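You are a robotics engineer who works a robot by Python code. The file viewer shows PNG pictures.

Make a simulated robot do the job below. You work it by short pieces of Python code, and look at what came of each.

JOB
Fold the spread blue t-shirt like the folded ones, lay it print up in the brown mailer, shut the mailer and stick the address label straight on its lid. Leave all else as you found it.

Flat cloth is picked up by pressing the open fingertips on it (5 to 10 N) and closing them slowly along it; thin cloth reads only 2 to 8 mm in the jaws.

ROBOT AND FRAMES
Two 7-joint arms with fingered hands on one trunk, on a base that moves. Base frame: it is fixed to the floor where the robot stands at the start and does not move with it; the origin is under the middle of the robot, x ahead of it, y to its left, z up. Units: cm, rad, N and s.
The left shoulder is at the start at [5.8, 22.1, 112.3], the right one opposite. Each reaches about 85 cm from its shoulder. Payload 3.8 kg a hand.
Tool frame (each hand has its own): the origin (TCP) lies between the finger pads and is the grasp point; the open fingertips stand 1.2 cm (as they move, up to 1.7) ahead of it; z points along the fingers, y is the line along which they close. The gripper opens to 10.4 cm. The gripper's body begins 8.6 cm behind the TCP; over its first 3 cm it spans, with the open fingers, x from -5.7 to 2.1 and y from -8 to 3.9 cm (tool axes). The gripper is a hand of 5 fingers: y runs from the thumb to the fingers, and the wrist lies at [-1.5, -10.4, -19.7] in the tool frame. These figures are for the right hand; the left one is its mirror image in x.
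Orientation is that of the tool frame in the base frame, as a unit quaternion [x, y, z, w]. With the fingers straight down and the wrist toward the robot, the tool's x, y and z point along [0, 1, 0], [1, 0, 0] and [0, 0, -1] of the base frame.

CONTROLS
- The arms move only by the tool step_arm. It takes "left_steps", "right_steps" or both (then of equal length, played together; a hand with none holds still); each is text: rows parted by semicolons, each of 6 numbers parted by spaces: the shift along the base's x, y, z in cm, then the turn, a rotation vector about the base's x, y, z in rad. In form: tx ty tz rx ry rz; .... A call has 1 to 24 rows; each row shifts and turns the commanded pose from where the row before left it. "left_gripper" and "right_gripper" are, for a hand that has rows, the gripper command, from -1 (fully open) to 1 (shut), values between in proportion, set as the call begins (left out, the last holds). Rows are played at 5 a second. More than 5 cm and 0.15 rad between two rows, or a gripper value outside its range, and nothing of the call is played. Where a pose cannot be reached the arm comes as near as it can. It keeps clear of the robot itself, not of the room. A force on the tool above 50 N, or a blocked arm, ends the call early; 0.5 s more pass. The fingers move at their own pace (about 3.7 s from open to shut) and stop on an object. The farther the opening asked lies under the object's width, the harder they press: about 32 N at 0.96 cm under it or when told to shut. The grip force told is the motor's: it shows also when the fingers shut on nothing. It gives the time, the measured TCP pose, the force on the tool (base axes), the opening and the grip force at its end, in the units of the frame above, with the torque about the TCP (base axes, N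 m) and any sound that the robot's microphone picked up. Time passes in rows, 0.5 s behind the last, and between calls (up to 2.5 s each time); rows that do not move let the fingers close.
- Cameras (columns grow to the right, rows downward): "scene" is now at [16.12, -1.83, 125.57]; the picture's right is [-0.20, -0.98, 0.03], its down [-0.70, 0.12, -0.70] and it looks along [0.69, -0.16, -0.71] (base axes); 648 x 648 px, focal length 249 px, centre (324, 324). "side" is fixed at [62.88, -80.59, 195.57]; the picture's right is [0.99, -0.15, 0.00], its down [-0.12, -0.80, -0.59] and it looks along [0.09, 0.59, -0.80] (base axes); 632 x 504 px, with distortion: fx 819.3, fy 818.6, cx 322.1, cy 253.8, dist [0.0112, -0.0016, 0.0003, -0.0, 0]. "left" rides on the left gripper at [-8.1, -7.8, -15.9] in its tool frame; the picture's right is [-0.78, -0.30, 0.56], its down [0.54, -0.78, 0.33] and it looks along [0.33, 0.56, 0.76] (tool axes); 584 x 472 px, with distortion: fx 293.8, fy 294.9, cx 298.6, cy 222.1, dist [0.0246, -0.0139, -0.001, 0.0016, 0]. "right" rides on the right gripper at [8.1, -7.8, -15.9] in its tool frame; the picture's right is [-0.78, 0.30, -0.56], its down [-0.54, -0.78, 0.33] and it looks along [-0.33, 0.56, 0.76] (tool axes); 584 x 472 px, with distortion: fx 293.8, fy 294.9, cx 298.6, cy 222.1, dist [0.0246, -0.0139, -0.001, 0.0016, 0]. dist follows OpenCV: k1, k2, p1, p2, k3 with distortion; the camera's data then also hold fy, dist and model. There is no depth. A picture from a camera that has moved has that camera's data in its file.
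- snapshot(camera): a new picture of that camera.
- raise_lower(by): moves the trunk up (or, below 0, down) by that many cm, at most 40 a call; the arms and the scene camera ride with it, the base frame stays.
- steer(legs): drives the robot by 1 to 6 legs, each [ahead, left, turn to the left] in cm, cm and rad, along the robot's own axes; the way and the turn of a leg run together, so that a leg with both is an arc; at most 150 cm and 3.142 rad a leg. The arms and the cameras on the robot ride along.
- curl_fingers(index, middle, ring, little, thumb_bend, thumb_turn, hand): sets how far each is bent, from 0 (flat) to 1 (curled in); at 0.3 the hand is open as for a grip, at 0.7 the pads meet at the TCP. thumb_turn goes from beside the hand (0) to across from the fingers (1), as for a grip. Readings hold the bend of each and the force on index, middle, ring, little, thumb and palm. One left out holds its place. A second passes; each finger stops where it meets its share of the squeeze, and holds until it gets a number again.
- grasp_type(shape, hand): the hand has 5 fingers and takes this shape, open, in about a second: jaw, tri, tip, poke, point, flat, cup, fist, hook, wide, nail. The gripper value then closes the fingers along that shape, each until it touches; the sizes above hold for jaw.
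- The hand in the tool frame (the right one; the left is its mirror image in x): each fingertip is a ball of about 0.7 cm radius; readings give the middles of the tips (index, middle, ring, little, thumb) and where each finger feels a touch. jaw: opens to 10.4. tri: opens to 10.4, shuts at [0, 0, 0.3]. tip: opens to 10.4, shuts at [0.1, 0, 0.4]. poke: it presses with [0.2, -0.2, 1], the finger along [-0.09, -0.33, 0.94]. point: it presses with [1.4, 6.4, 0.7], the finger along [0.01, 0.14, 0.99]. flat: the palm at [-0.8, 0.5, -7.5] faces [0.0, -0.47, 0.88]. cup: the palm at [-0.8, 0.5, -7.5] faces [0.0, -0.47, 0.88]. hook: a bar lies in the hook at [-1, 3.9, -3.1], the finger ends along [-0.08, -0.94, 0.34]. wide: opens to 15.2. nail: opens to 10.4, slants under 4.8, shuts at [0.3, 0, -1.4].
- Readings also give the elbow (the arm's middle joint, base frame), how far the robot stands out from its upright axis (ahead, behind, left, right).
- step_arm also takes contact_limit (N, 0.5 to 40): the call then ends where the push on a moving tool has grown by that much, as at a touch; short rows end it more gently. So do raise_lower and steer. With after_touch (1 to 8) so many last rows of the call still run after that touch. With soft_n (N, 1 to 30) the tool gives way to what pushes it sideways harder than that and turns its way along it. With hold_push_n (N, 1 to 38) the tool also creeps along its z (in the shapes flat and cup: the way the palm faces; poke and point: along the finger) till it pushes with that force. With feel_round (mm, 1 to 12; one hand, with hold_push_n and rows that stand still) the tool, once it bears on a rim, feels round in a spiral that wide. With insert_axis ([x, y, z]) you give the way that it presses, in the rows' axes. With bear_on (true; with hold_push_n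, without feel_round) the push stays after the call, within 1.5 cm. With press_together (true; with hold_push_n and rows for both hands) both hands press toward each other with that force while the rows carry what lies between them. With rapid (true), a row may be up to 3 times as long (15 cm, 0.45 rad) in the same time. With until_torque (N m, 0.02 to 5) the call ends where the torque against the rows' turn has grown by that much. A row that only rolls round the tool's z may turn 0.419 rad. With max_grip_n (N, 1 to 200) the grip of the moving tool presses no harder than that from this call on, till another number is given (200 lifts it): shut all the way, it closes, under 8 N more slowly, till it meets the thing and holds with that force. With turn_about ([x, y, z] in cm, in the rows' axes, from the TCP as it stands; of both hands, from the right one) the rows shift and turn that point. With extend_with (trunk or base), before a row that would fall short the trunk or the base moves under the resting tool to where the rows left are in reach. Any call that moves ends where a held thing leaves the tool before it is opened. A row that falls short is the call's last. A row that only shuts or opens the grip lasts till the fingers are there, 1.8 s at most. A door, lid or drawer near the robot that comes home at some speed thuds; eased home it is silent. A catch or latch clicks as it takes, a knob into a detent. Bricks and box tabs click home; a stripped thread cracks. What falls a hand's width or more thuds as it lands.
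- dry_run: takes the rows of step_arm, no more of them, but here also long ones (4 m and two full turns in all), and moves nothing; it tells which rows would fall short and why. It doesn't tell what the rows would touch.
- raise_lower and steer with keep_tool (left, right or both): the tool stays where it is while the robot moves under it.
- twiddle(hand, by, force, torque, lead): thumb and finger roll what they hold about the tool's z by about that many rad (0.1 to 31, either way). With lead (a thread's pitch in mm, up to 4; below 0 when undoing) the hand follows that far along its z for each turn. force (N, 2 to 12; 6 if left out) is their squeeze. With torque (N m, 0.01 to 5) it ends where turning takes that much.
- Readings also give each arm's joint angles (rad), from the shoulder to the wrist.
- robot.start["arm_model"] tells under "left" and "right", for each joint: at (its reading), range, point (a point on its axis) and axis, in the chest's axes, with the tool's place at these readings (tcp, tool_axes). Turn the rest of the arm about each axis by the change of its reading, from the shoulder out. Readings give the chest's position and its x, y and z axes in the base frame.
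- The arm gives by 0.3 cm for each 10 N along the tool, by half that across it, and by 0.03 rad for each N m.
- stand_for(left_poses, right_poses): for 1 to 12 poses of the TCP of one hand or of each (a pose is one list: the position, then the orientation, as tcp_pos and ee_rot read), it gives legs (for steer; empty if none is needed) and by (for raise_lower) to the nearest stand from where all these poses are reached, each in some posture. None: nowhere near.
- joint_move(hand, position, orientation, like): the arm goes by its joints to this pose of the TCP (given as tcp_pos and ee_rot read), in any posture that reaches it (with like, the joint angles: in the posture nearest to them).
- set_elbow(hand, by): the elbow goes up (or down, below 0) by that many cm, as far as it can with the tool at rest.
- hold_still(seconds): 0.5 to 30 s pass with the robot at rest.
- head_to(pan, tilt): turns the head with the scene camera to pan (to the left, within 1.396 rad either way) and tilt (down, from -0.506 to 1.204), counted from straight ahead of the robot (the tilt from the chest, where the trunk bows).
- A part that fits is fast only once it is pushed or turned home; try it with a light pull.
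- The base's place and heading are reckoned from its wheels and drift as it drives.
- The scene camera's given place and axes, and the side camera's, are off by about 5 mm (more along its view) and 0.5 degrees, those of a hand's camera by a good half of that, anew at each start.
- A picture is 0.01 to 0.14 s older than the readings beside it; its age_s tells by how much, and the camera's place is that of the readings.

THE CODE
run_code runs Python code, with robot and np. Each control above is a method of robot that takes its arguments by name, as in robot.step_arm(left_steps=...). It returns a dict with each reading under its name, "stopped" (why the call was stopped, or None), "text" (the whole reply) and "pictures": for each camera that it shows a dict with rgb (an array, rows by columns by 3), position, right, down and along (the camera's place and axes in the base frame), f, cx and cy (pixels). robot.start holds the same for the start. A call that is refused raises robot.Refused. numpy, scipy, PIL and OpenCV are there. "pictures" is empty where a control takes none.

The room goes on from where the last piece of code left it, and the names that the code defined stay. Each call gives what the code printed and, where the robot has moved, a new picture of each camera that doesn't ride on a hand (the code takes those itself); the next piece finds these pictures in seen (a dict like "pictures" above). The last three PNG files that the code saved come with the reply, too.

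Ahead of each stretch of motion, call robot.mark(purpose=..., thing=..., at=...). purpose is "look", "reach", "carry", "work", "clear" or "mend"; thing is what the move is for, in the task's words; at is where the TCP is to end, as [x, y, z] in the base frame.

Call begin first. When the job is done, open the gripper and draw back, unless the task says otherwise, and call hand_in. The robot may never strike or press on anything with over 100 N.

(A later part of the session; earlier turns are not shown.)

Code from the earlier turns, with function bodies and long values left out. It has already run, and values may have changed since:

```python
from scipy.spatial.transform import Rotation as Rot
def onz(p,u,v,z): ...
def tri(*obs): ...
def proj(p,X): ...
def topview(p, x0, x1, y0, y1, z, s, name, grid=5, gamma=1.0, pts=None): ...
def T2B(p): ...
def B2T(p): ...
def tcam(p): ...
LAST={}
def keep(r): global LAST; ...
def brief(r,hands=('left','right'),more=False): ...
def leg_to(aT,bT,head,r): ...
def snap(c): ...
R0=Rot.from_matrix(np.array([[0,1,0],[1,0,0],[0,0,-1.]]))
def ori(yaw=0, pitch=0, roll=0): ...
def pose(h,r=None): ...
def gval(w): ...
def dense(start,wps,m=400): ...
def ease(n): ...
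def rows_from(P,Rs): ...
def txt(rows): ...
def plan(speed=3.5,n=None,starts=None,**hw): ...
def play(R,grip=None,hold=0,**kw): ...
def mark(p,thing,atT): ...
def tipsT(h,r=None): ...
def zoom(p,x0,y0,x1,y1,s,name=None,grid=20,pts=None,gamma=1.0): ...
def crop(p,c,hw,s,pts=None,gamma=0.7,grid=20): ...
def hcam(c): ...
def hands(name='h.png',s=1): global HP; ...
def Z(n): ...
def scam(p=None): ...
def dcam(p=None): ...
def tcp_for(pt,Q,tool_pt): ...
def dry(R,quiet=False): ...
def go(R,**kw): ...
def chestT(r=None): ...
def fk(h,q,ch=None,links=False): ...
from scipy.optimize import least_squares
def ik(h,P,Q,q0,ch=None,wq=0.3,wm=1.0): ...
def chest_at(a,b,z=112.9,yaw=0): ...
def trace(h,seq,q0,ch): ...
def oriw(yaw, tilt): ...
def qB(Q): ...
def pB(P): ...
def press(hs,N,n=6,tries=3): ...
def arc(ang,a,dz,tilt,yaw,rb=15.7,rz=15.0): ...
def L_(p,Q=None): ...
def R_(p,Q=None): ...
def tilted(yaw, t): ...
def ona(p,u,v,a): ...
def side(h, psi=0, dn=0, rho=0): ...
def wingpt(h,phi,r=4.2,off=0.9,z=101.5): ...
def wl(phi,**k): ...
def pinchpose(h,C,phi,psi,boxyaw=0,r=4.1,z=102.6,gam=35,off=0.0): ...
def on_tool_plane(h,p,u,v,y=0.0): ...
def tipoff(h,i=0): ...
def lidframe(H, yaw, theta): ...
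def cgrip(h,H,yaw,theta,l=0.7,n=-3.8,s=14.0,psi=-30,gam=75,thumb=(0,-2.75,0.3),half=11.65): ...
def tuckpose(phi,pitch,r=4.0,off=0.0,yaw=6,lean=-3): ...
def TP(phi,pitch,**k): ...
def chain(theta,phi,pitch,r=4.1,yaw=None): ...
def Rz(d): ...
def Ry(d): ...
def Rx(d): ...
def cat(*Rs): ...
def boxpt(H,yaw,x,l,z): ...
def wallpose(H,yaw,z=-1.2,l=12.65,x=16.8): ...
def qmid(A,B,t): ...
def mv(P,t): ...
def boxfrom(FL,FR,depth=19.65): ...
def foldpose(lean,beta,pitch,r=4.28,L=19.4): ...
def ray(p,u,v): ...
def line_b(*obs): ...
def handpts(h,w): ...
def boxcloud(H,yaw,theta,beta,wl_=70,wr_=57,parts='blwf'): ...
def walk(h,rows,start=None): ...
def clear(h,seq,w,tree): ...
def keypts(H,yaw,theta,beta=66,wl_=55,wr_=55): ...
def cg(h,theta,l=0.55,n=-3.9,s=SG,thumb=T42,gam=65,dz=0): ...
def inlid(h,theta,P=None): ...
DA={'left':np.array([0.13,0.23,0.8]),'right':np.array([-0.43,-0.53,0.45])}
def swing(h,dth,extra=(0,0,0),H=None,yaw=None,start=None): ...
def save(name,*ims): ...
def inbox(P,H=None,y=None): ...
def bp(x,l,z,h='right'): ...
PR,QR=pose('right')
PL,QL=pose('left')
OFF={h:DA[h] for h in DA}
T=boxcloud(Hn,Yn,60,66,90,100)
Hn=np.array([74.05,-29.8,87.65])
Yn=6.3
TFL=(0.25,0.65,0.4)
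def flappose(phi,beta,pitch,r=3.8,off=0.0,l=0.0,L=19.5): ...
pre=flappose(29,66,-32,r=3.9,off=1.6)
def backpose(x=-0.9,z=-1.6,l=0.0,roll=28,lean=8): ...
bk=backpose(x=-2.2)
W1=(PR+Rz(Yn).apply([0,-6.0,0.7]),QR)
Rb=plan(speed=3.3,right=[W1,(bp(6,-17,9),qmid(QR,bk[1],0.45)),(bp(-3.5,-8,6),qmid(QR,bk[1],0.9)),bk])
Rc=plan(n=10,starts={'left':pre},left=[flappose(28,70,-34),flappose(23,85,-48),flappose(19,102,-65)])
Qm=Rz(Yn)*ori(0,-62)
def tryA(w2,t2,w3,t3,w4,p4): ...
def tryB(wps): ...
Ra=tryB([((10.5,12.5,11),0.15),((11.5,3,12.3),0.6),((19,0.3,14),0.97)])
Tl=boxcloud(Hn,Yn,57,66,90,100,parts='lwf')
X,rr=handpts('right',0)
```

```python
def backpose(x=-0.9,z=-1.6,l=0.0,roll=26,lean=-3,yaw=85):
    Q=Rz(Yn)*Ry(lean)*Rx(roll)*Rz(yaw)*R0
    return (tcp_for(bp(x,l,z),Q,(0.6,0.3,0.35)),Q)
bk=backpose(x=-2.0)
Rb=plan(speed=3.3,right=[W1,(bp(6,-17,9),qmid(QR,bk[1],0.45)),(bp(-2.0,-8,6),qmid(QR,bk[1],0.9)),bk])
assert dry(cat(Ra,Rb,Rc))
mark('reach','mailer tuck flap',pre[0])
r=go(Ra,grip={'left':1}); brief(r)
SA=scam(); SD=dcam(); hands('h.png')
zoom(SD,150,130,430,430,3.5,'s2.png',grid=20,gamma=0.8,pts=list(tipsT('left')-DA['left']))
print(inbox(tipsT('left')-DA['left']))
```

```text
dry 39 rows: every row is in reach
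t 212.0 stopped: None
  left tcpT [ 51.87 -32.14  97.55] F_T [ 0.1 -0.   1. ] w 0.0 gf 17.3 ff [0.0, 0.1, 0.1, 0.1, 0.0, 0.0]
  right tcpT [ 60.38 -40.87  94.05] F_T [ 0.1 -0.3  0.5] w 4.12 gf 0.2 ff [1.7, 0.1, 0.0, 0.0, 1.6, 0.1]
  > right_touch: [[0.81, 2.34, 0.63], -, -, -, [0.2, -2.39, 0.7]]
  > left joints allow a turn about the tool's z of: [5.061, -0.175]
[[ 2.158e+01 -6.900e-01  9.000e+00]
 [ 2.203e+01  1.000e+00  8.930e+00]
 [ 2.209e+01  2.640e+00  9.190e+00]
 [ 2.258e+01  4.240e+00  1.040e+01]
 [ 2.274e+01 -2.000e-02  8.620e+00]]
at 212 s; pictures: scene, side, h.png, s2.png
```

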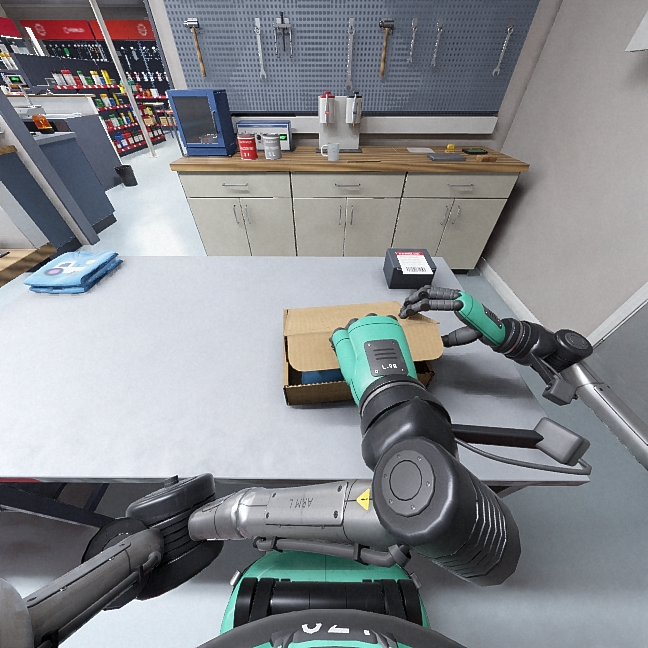

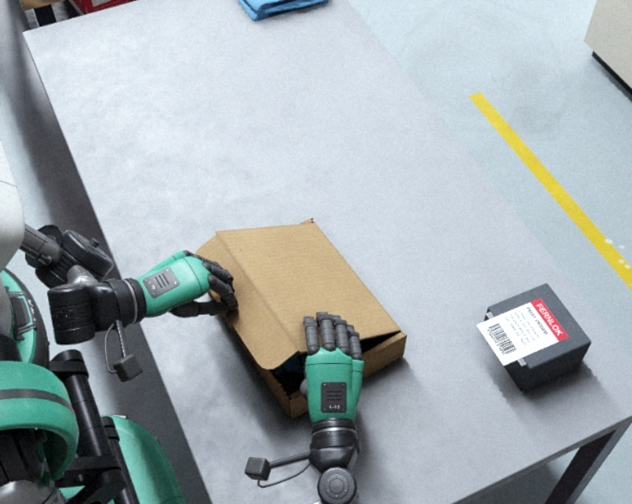

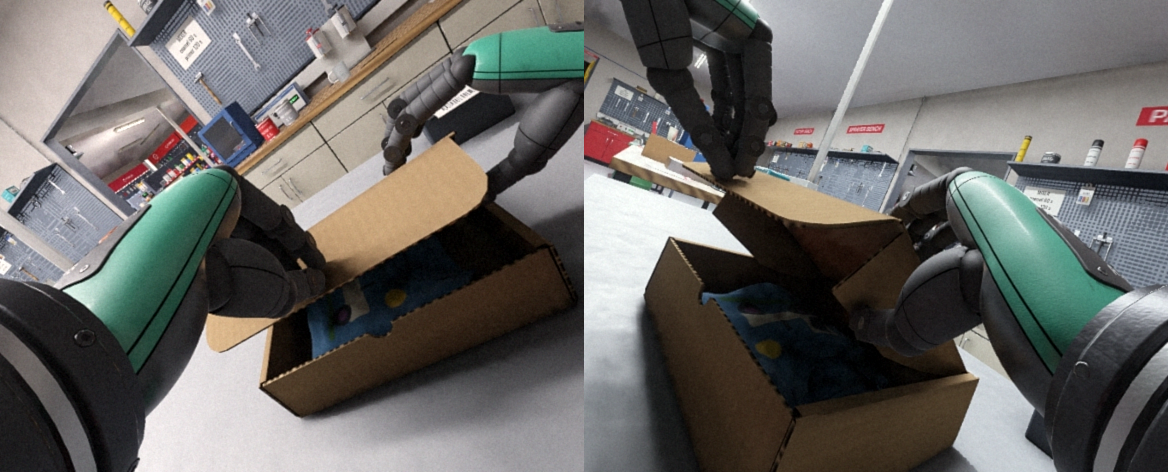

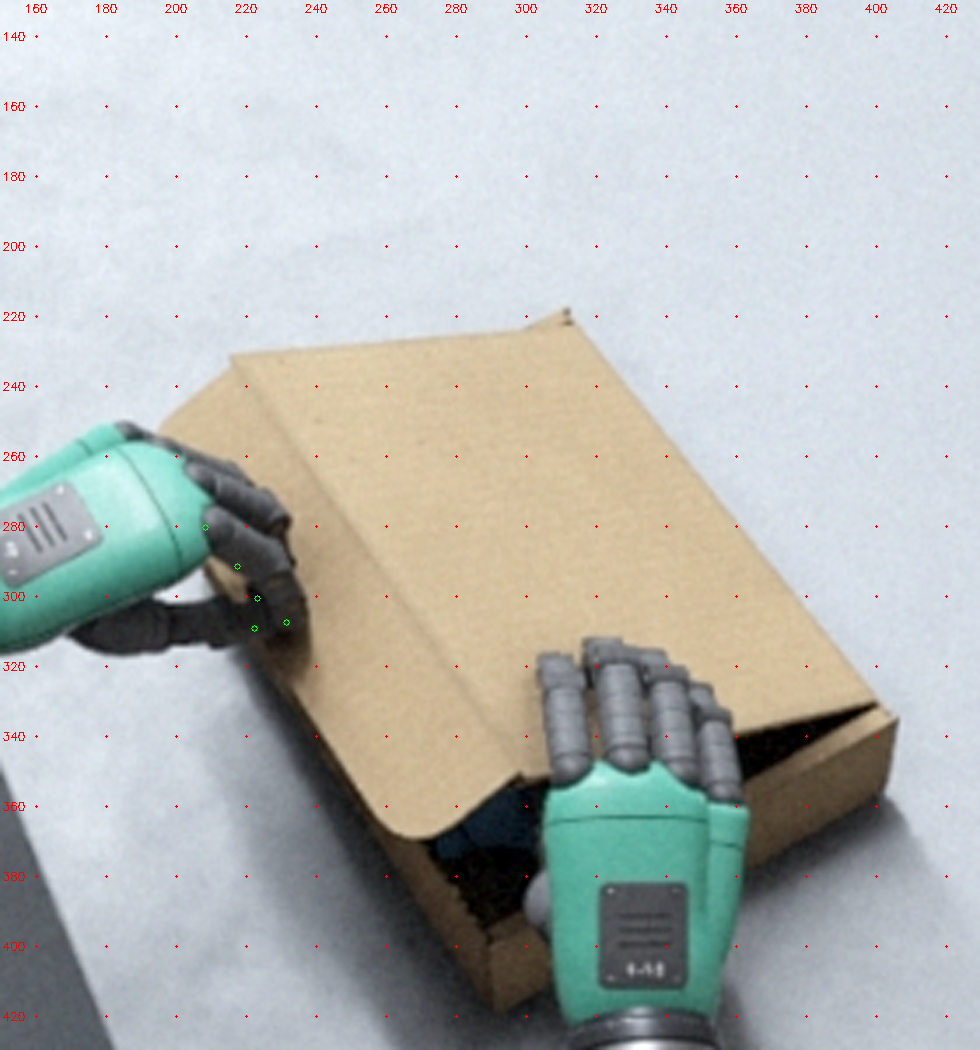

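```python
L=HP['left']
zoom(L,190,120,584,440,3.3,'s1.png',grid=20,gamma=0.6,pts=list(tipsT('left')))
zoom(HP['right'],50,110,330,330,4,'s2.png',grid=20,gamma=0.6,pts=list(tipsT('left')-DA['left']+DA['right']))
```

```text
at 212 s; pictures: s1.png, s2.png
```

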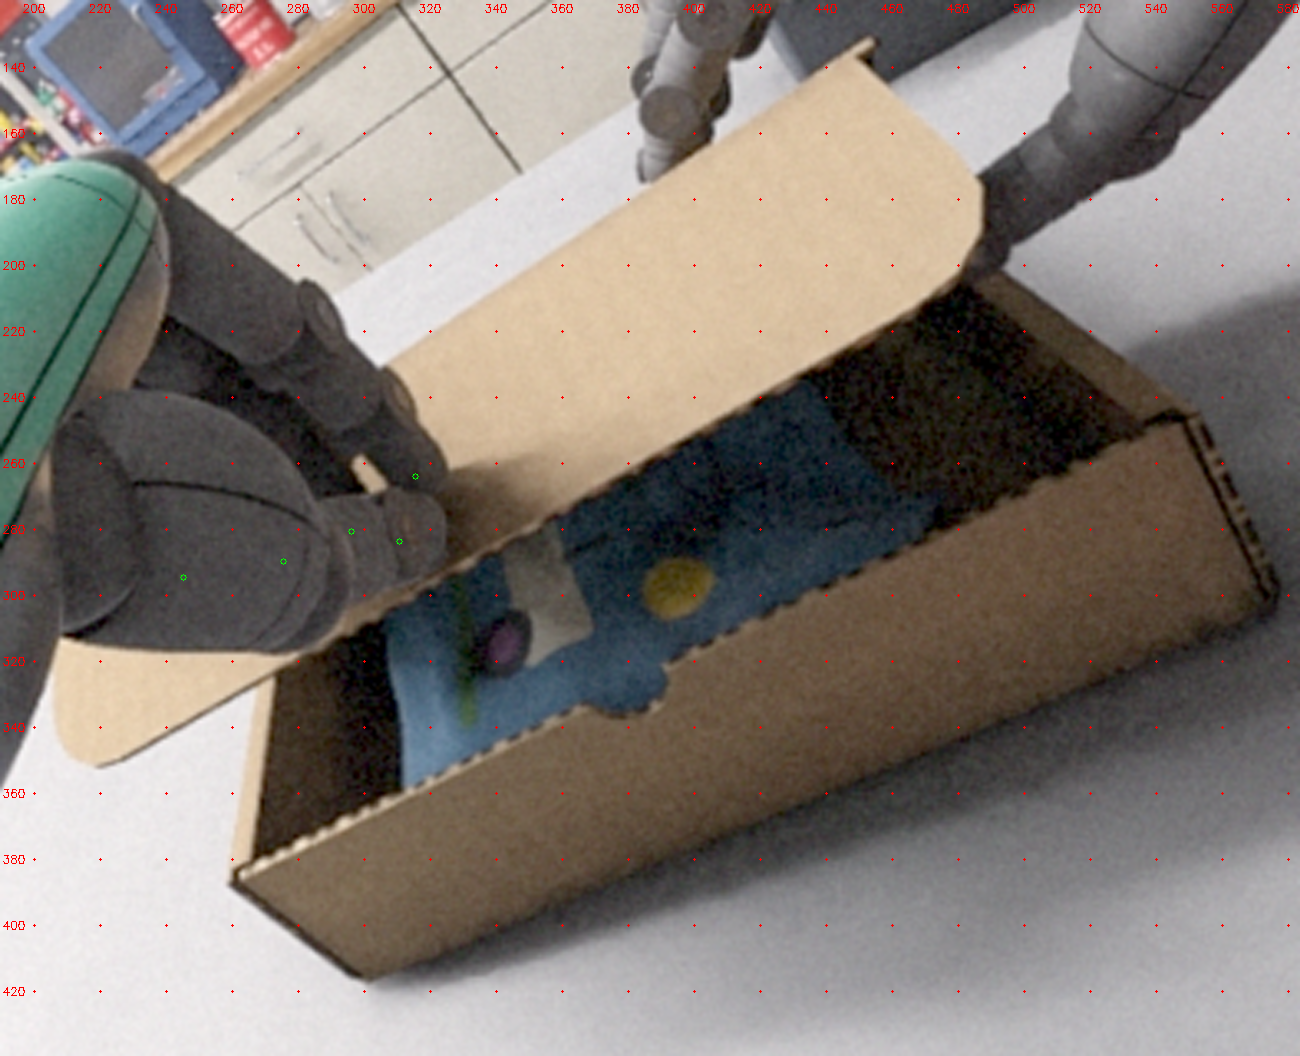

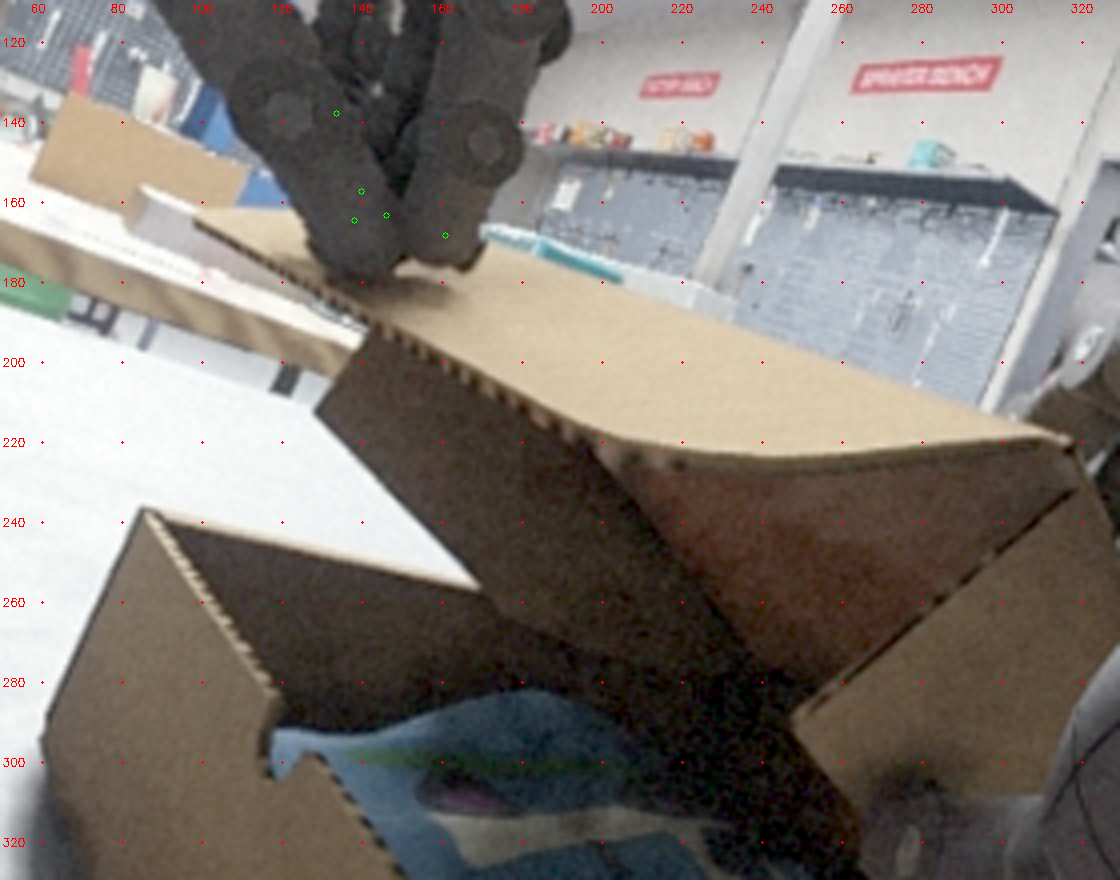

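```python
def fitbox(cam,obs,H0,y0,free=(0,1,2,3)):
    def res(v):
        H=np.array(v[:3]); return np.concatenate([proj(cam,boxpt(H,v[3],*X))[0]-np.array(uv) for X,uv in obs])
    s=least_squares(res,list(H0)+[y0]); return s.x[:3],s.x[3],s.fun.round(1)
obs=[((19.7,13,0),(259.5,387)),((19.7,-13,0),(553,246)),((19.7,13,-5.85),(300,417)),((19.7,-13,-5.85),(577.5,301)),((19.6,0,0),(379.5,327.5))]
HL,YL,e=fitbox(L,obs,Hn+DA['left'],Yn); print(HL,YL,e,Hn+DA['left'])
def line_box(cam_obs,H,y):
    A=[];B=[]
    for p,u,v,off in cam_obs:
        o,d=ray(p,u,v); o=inbox(o-off,H,y)[0]; d=Rz(-y).apply(d); d[0]*=-1
        n=np.array([-d[2],d[0]]); n/=np.linalg.norm(n); A.append(n); B.append(n@o[[0,2]])
    return np.linalg.lstsq(np.array(A),np.array(B),rcond=None)[0].round(2)
z3=np.zeros(3); dL=HL-Hn
cr=line_box([(L,350,203,dL),(SD,258,292,z3)],Hn,YL); tp=line_box([(L,380,264.5,dL),(SD,240,333,z3)],Hn,YL)
print('crease',cr,'tip',tp,np.linalg.norm(tp-cr),'phi',np.degrees(np.arctan2(cr[1],cr[0])),'dir',np.degrees(np.arctan2(tp[1]-cr[1],tp[0]-cr[0])))
print(inbox(tipsT('left'),HL,YL))
```

```text
[ 73.15788072 -29.95083887  88.75654433] 7.0055444801500695 [ 0.7  0.3 -1.   0.3 -0.7 -0.4  1.2 -0.7 -0.1  0.6] [ 74.18 -29.57  88.45]
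crease [17.29  9.53] tip [22.21  7.33] 5.3894712171047 phi 28.862923568147398 dir -24.092019528990328
[[20.53 -0.17  8.69]
 [20.95  1.52  8.63]
 [20.99  3.16  8.88]
 [21.47  4.77 10.09]
 [21.68  0.51  8.31]]
at 212 s; pictures: none, as the robot has not moved
```

```python
Rc_=HP['right']
zoom(Rc_,40,200,420,472,3.3,'s1.png',grid=20,gamma=0.5)
```

```text
at 212 s; pictures: s1.png
```

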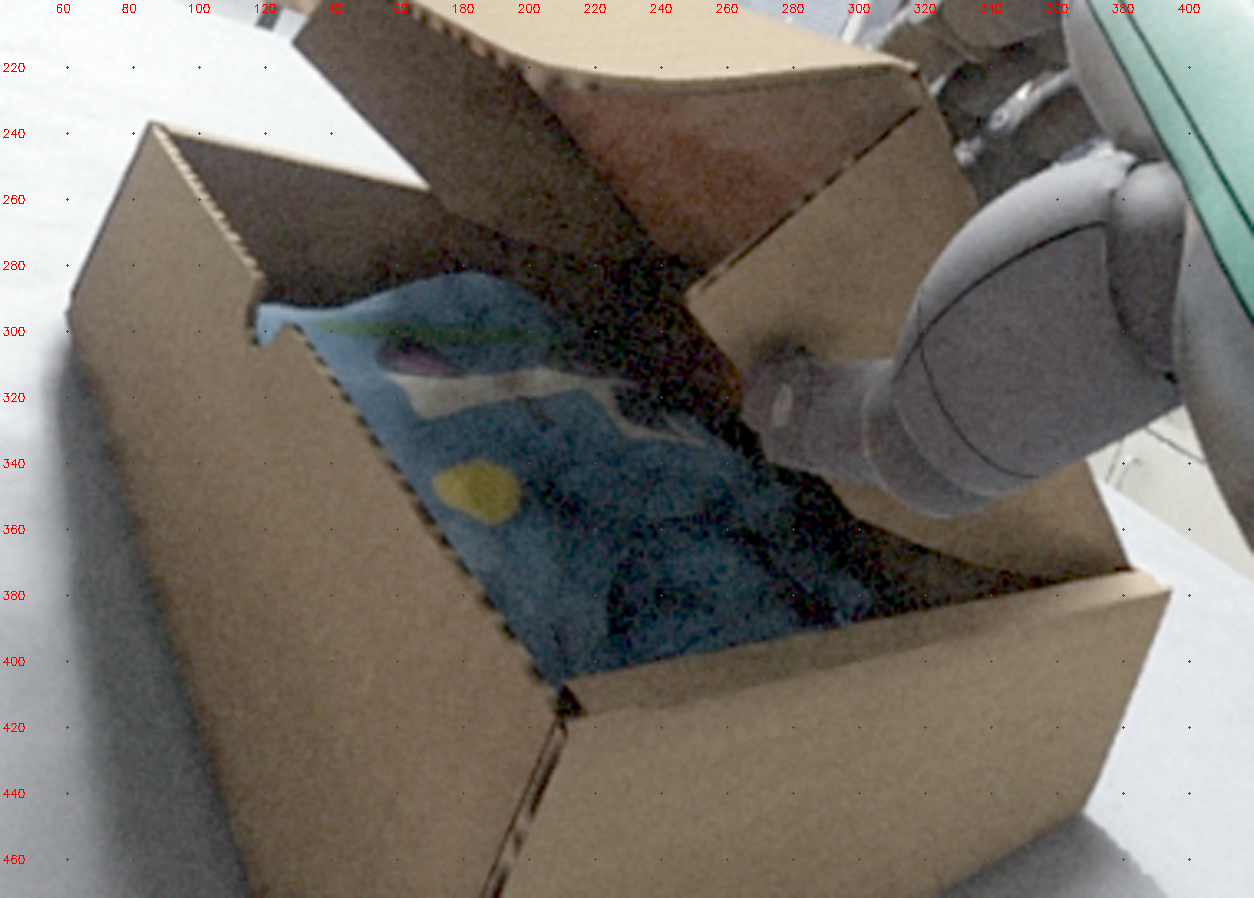

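```python
def moved(cam,dp,dr):
    c=dict(cam); Rr=Rot.from_rotvec(dr); c['position']=np.array(cam['position'])+dp
    for k in ('right','down','along'): c[k]=Rr.apply(cam[k])
    return c
tipsL=tipsT('left')
def model(v):
    H=v[0:3]; y,W,D,Hh,Lc,phi,dr_=v[3:10]
    P={}
    for nm,(x,l) in dict(FL=(D,W),FR=(D,-W),BL=(0,W),BR=(0,-W),N=(D-0.1,0)).items():
        P[nm+'t']=boxpt(H,y,x,l,0); P[nm+'b']=boxpt(H,y,x,l,-Hh)
    f=np.radians(phi); P['cL']=boxpt(H,y,Lc*np.cos(f),11.9,Lc*np.sin(f)); P['cR']=boxpt(H,y,Lc*np.cos(f),-11.9,Lc*np.sin(f))
    u=np.radians(dr_)
    P['tipline']=[boxpt(H,y,Lc*np.cos(f)+5.3*np.cos(u),l,Lc*np.sin(f)+5.3*np.sin(u)) for l in (-9,9)]
    P['ix']=tipsL[0]+v[10:13]; P['th']=tipsL[4]+v[10:13]
    cams={'L':moved(L,v[10:13]+v[13:16],v[16:19]),'R':moved(Rc_,v[19:22],v[22:25]),'S':SD}
    return P,cams
OB={'L':dict(FLt=(259.5,387),FRt=(553,246),FLb=(300,417),FRb=(577.5,301),Nt=(379.5,327.5),cR=(454,132),ix=(316,263),th=(313,281)),
    'R':dict(FLt=(85.5,236.5),FLb=(60,295),FRt=(211,418),BRt=(394.5,378),BRb=(368,446),Nt=(123,290),cR=(317,219),ix=(160,168),th=(139,171)),
    'S':dict(FRt=(289,399),FRb=(292,418),BRt=(406.5,335),BRb=(402,356),BLt=(312,218),cL=(215,231),cR=(298,351),ix=(232,306))}
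LN={'L':[(380,264.5),(240,343),(460,215)],'R':[(135,185),(180,211),(105,168)],'S':[(240,333),(250,350)]}
def res(v):
    P,c=model(v); r=[]
    for k,o in OB.items():
        for nm,uv in o.items(): r+=list((proj(c[k],P[nm])[0]-uv)/1.2)
        a,b=proj(c[k],P['tipline']); d=(b-a)/np.linalg.norm(b-a)
        for q in LN[k]: r.append(((q[0]-a[0])*d[1]-(q[1]-a[1])*d[0])/1.5)
    r+=list(v[10:13]/0.8)+list(v[13:16]/0.25)+list(v[16:19]/0.006)+list(v[19:22]/0.8)+list(v[22:25]/0.012)+[(v[4]-13.05)/0.2,(v[5]-19.7)/0.3]
    return np.array(r)
v0=np.concatenate([Hn,[6.5,13,19.7,5.85,19.5,29,-28],np.zeros(15)])
s=least_squares(res,v0); v=s.x; np.set_printoptions(suppress=True)
print(v.round(2)); print(np.abs(s.fun).max().round(1),np.sqrt((s.fun**2).mean()).round(2))
print('tips in box',inbox(tipsL+v[10:13],v[:3],v[3]))
f=np.radians(v[8]); C=np.array([v[7]*np.cos(f),v[7]*np.sin(f)]); u=np.radians(v[9])
for t in inbox(tipsL+v[10:13],v[:3],v[3]): d=t[[0,2]]-C; print('r',round(d@[np.cos(u),np.sin(u)],2),'off',round(d@[-np.sin(u),np.cos(u)],2))
```

```text
[ 73.8  -30.29  88.96   7.24  13.08  20.02   6.2   19.86  28.7  -26.2
   0.1   -0.65   0.33   0.09   0.23  -0.01  -0.     0.     0.     0.3
  -0.55   0.64   0.01  -0.    -0.01]
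3.0 0.81
tips in box [[21.1  -0.34  8.81]
 [21.52  1.36  8.75]
 [21.55  3.01  9.  ]
 [22.02  4.62 10.21]
 [22.25  0.35  8.43]]
r 3.62 off 0.97
r 4.03 off 1.11
r 3.94 off 1.34
r 3.83 off 2.64
r 4.82 off 1.14
at 212 s; pictures: none, as the robot has not moved
```

```python
HL=np.array([73.35,-29.85,88.76]); Yn=7.0
HB={'left':HL.copy(),'right':np.array([73.45,-30.0,88.25])}
def bp(x,l,z,h='right'): return boxpt(HB[h],Yn,x,l,z)
PR,QR=pose('right')
bk0=backpose(x=-2.2,z=0.3); bk=backpose(x=-1.0,z=-1.5)
W1=(PR+Rz(Yn).apply([0,-6.0,0.9]),QR)
Rb=plan(speed=3.2,right=[W1,(bp(6,-17,9),qmid(QR,bk[1],0.45)),(bp(-2.0,-8,6),qmid(QR,bk[1],0.9)),bk0,bk])
OFF['right']=HB['right']-Hn; T=boxcloud(Hn,Yn,60,55,88,88)
n=len(Rb['right']); print(clear('right',walk('right',Rb['right']),np.maximum(0,4.1-0.56*np.maximum(0,np.arange(n)-1)),T))
print(dry(Rb))
```

```text
[-0.5, -0.1, 1.6, 3.0, 4.9, 6.2, 6.1, 5.2, 5.1, 4.5, 3.2, 2.0, 1.1, 0.3]
dry 14 rows: every row is in reach
True
at 212 s; pictures: scene, side
```

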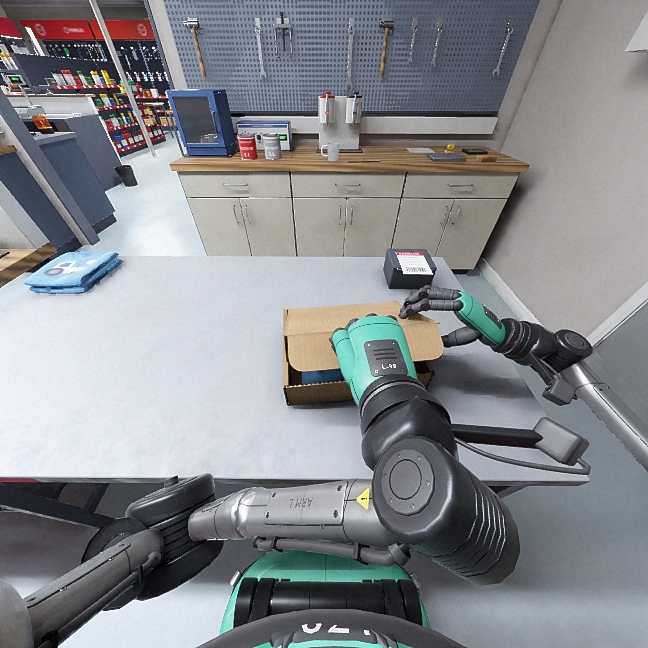

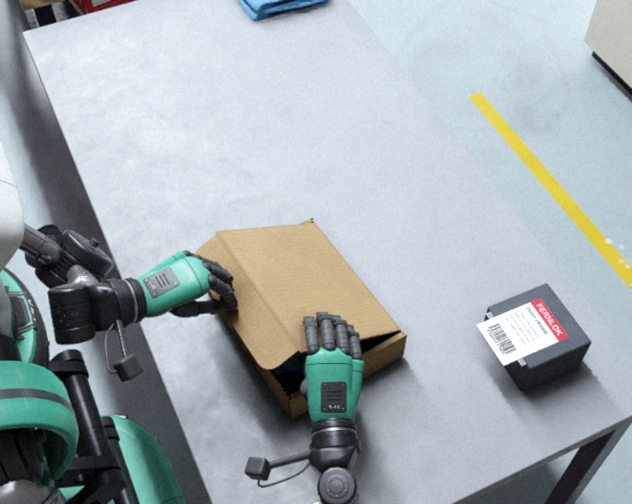

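```python
mark('clear','mailer right wing',W1[0])
r=go(plan(n=4,right=[W1]))
mark('reach','mailer back wall',bk[0])
Rb=plan(speed=3.2,right=[(bp(6,-17,9),qmid(QR,bk[1],0.45)),(bp(-2.0,-8,6),qmid(QR,bk[1],0.9)),bk0,bk])
r=go(Rb,grip={'right':1}); brief(r)
SA=scam(); SD=dcam(); hands('h.png')
zoom(SD,150,130,470,430,3.5,'s2.png',grid=20,gamma=0.8)
print(inbox(tipsT('right'),HB['right'],Yn))
```

```text
t 216.5 stopped: None
  left tcpT [ 51.9  -32.13  97.53] F_T [0.  0.1 0.8] w 0.0 gf 2.8 ff [0.0, 0.0, 0.1, 0.0, 0.0, 0.0]
  right tcpT [ 75.02 -30.34  86.99] F_T [0.4 0.4 0. ] w 0.0 gf 3.2 ff [0.0, 0.1, 0.0, 0.0, 0.0, 0.0]
  > right joints allow a turn about the tool's z of: [3.665, -0.349]
[[-0.96  0.08 -1.47]
 [-2.6  -0.13 -1.31]
 [-4.2  -0.35 -1.06]
 [-5.63 -0.88  0.17]
 [-1.65 -0.89 -1.59]]
at 217 s; pictures: scene, side, h.png, s2.png
```

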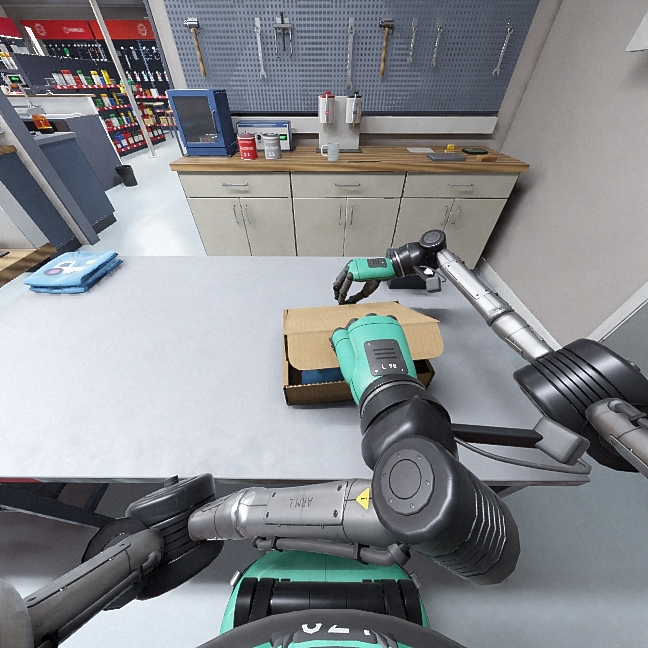

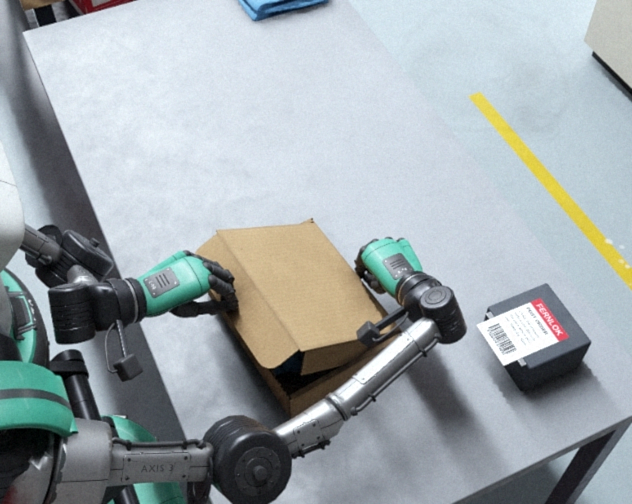

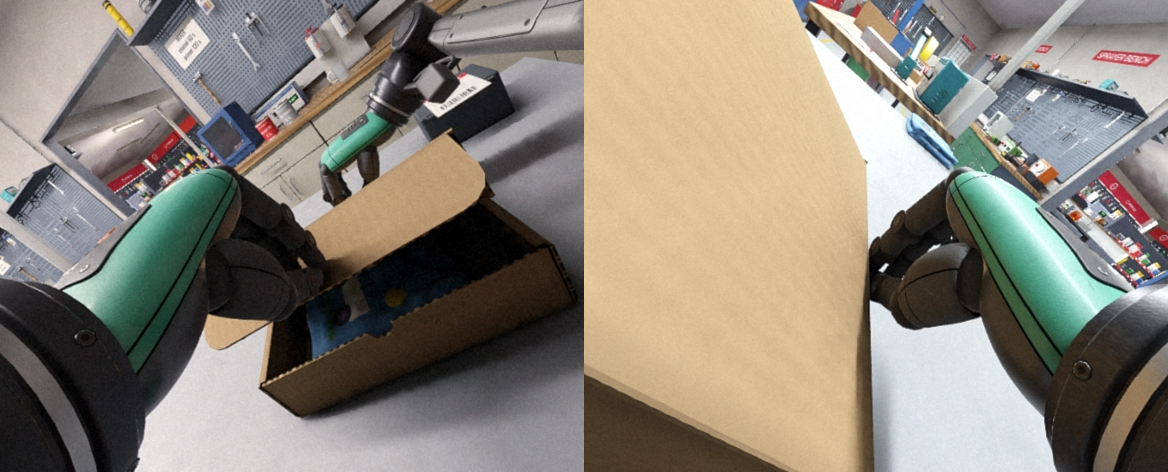

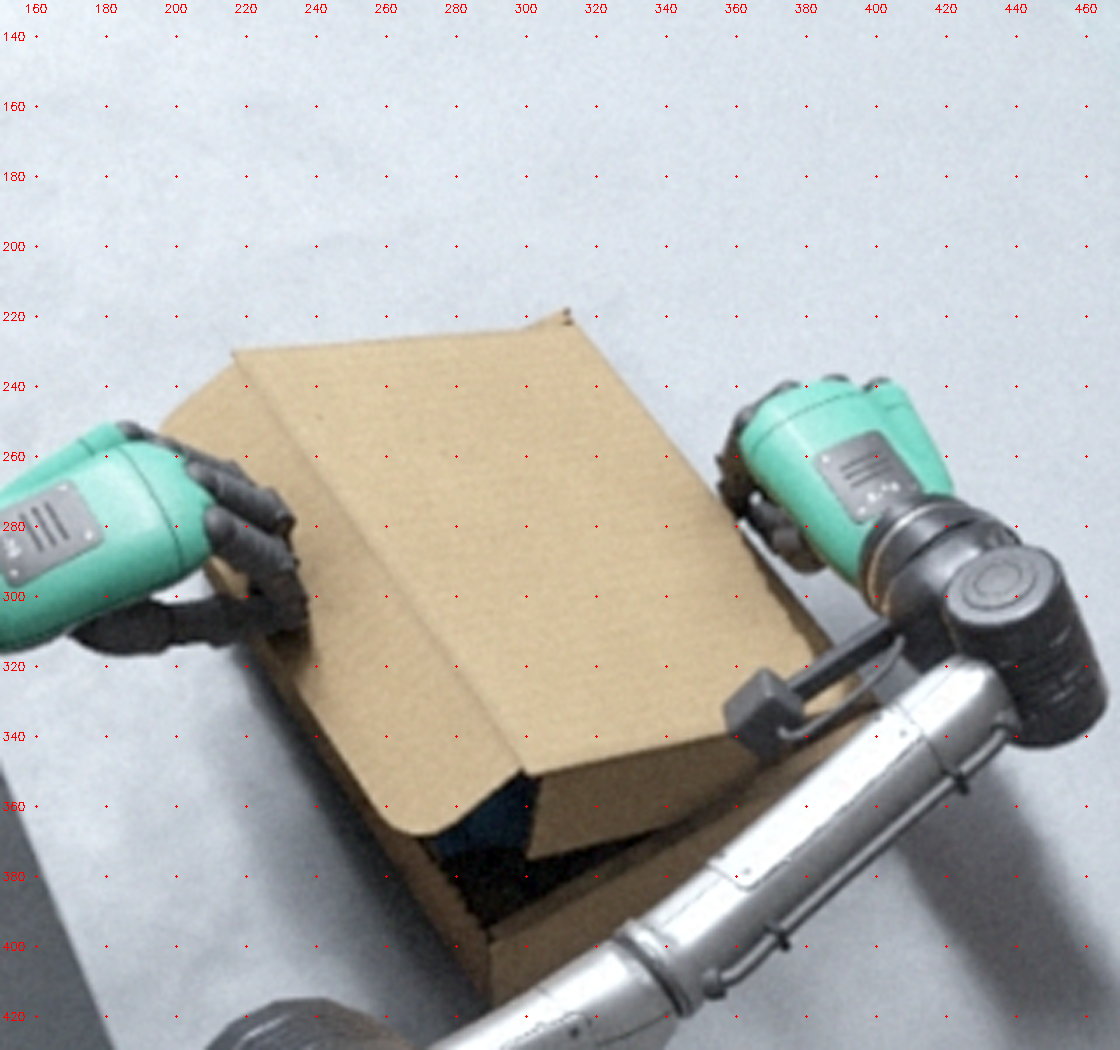

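```python
def flappose(phi,beta,pitch,r=3.8,off=0.0,l=0.0,L=19.55,dx=0.0):
    f=np.radians(phi); u=np.radians(phi-beta)
    x=L*np.cos(f)+r*np.cos(u)-(0.87+off)*np.sin(u)-dx; z=L*np.sin(f)+r*np.sin(u)+(0.87+off)*np.cos(u)
    Q=Rz(Yn)*ori(0,pitch); return (tcp_for(bp(x,l+0.25,z,'left'),Q,TFL),Q)
print(pose('left')[0],flappose(29,55,-32)[0])
W=[flappose(28.3,58,-33),flappose(25.5,72,-42,dx=0.2),flappose(23,87,-52,dx=0.45)]
mark('work','mailer tuck flap',flappose(17,102,-62)[0])
r=go(plan(n=9,left=W),contact_limit=20); brief(r)
SA=scam(); SD=dcam(); hands('h.png')
zoom(SD,150,130,470,430,3.5,'s2.png',grid=20,gamma=0.8)
print(inbox(tipsT('left'),HB['left'],Yn)); print(inbox(tipsT('right'),HB['right'],Yn))
```

```text
[ 51.9007676  -32.13389679  97.53      ] [ 51.852627   -32.4895455   97.34894026]
dry 9 rows: left hand would fall short: row 3, 4, 5, 6, 7, 8 (row 3: the arm would meet the robot's body; short by 0.7 cm and 0.052 rad; another posture of the arm reaches the last pose; with extend_with the robot looks for a place from which the rows are in reach)
Traceback (most recent call last):
  File "code128", line 8, in <module>
    r=go(plan(n=9,left=W),contact_limit=20); brief(r)
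  File "code24", line 20, in go
    assert dry(R,True),'not played'
           ~~~^^^^^^^^
AssertionError: not played
at 217 s; pictures: scene, side
```

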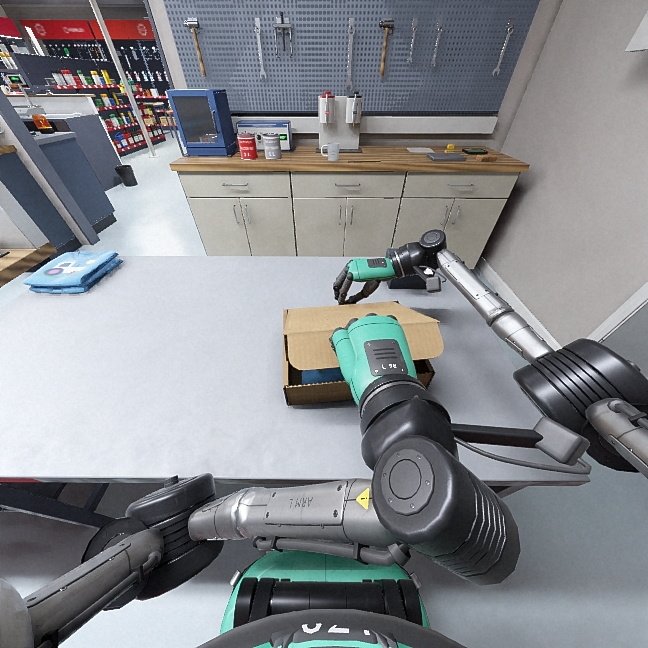

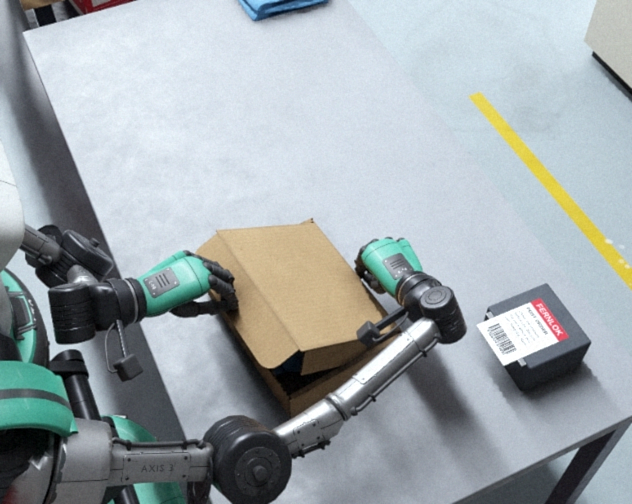

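```python
def flappose(phi,beta,pitch,r=3.8,off=0.0,l=0.0,L=19.55,dx=0.0,yaw=0,roll=0):
    f=np.radians(phi); u=np.radians(phi-beta)
    x=L*np.cos(f)+r*np.cos(u)-(0.87+off)*np.sin(u)-dx; z=L*np.sin(f)+r*np.sin(u)+(0.87+off)*np.cos(u)
    Q=Rz(Yn)*ori(yaw,pitch,roll); return (tcp_for(bp(x,l+0.6,z,'left'),Q,TFL),Q)
for yw,pit in [(0,(-32,-34,-44,-56)),(-8,(-33,-42,-52,-60)),(-8,(-32,-35,-45,-56)),(8,(-32,-35,-45,-56)),(-15,(-32,-36,-46,-58))]:
    W=[flappose(28.3,58,pit[0],yaw=yw*0.3),flappose(24.5,72,pit[1],dx=0.2,yaw=yw),flappose(21.5,87,pit[2],dx=0.45,yaw=yw),flappose(18,102,pit[3],dx=0.7,yaw=yw),flappose(14.5,100,pit[3],dx=0.7,yaw=yw)]
    print(yw,pit,[ (w[0]+w[1].apply([1.5,-10.4,-19.7])).round(0).tolist() for w in W]); dry(plan(n=16,left=W))
print(LAST['left_elbow'],B2T(LAST['left_elbow']),LAST['left_joint angles'])
```

```text
0 (-32, -34, -44, -56) [[32.0, -33.0, 108.0], [32.0, -33.0, 105.0], [31.0, -33.0, 100.0], [31.0, -33.0, 93.0], [31.0, -33.0, 92.0]]
dry 16 rows: every row is in reach
-8 (-33, -42, -52, -60) [[32.0, -32.0, 108.0], [31.0, -30.0, 102.0], [31.0, -30.0, 96.0], [31.0, -30.0, 92.0], [31.0, -30.0, 90.0]]
dry 16 rows: left hand would fall short: row 3, 4, 5, 6, 7, 8, 9, 10, 11, 12, 13, 14, 15, 16 (row 3: the arm would meet the robot's body; short by 0.4 cm and 0.035 rad; another posture of the arm reaches the last pose; with extend_with the robot looks for a place from which the rows are in reach)
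-8 (-32, -35, -45, -56) [[32.0, -32.0, 108.0], [32.0, -30.0, 105.0], [31.0, -30.0, 99.0], [31.0, -30.0, 93.0], [31.0, -30.0, 92.0]]
dry 16 rows: every row is in reach
8 (-32, -35, -45, -56) [[33.0, -34.0, 108.0], [32.0, -36.0, 105.0], [32.0, -36.0, 99.0], [32.0, -36.0, 93.0], [32.0, -36.0, 92.0]]
dry 16 rows: every row is in reach
-15 (-32, -36, -46, -58) [[32.0, -31.0, 108.0], [32.0, -28.0, 104.0], [32.0, -27.0, 99.0], [32.0, -27.0, 92.0], [32.0, -27.0, 91.0]]
dry 16 rows: every row is in reach
[34.7, 1.9, 86.81] [33.81067395 -8.03357496 86.81      ] [0.644, -0.024, -1.229, 2.295, -0.806, -1.988, 0.841]
at 217 s; pictures: scene, side
```

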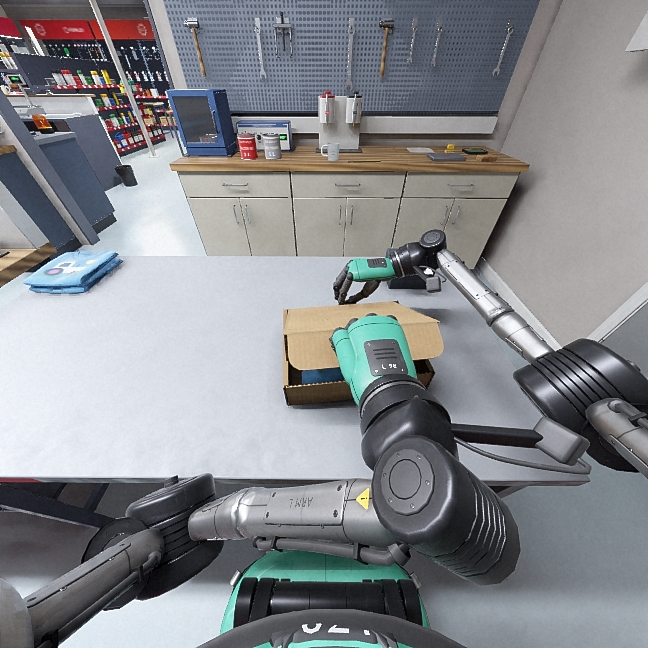

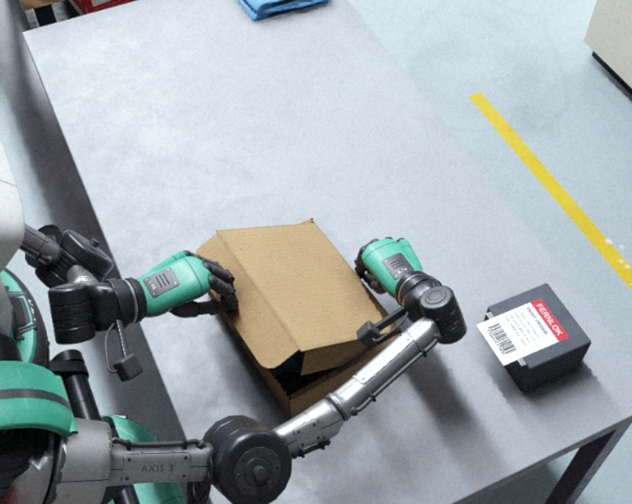

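```python
W=[flappose(28.3,58,-32),flappose(24.5,72,-34,dx=0.2),flappose(21.5,87,-44,dx=0.45)]
trace('left',W+[flappose(18,102,-56,dx=0.7)],np.array(LAST['left_joint angles']),chestT())
r=go(plan(n=9,left=W),contact_limit=20); brief(r)
SA=scam(); SD=dcam(); hands('h.png')
zoom(SD,150,130,470,430,3.5,'s2.png',grid=20,gamma=0.8)
print(inbox(tipsT('left'),HB['left'],Yn)); print(inbox(tipsT('right'),HB['right'],Yn)); print(B2T(LAST['left_elbow']))
```

```text
left [ 51.8 -32.1  96.9] [ 0.31 -0.15 -1.15  2.28 -1.08 -1.73  0.66] err 0.0 0.0 elbow [ 25. -12.  84.] wrist [ 32. -33. 108.]
   left [ 51.9 -32.1  94.6] [ 0.22 -0.1  -1.15  2.26 -1.13 -1.62  0.73] err 0.0 0.0 elbow [ 22. -10.  84.] wrist [ 32. -33. 105.]
   left [ 52.6 -32.   92.7] [ 0.25  0.05 -1.22  2.21 -1.23 -1.52  0.94] err 0.0 0.0 elbow [23. -6. 83.] wrist [ 31. -33. 100.]
   left [ 53.6 -31.9  90.8] [ 0.3   0.17 -1.28  2.09 -1.4  -1.46  1.18] err 0.0 0.0 elbow [24. -3. 83.] wrist [ 31. -33.  93.]
t 219.2 stopped: None
  left tcpT [ 52.43 -32.07  92.69] F_T [-3.3 -0.2  2.1] w 0.0 gf 3.5 ff [5.0, 0.0, 0.0, 0.0, 0.0, 0.0]
  right tcpT [ 75.06 -30.31  87.01] F_T [2.4 0.6 0. ] w 0.0 gf 3.0 ff [0.0, 0.0, 0.0, 0.0, 0.1, 0.1]
  > left_touch: [[-0.3, 0.6, 0.86], -, -, -, -]
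  > left joints allow a turn about the tool's z of: [5.411, -0.698]
[[20.35 -0.37  4.06]
 [20.54  1.49  3.88]
 [20.77  3.05  4.07]
 [21.44  4.67  5.24]
 [21.33  0.45  3.83]]
[[-1.    0.1  -1.45]
 [-2.65 -0.11 -1.29]
 [-4.24 -0.32 -1.04]
 [-5.67 -0.85  0.19]
 [-1.68 -0.85 -1.59]]
[29.61721415 -3.88158811 84.7       ]
at 219 s; pictures: scene, side, h.png, s2.png
```

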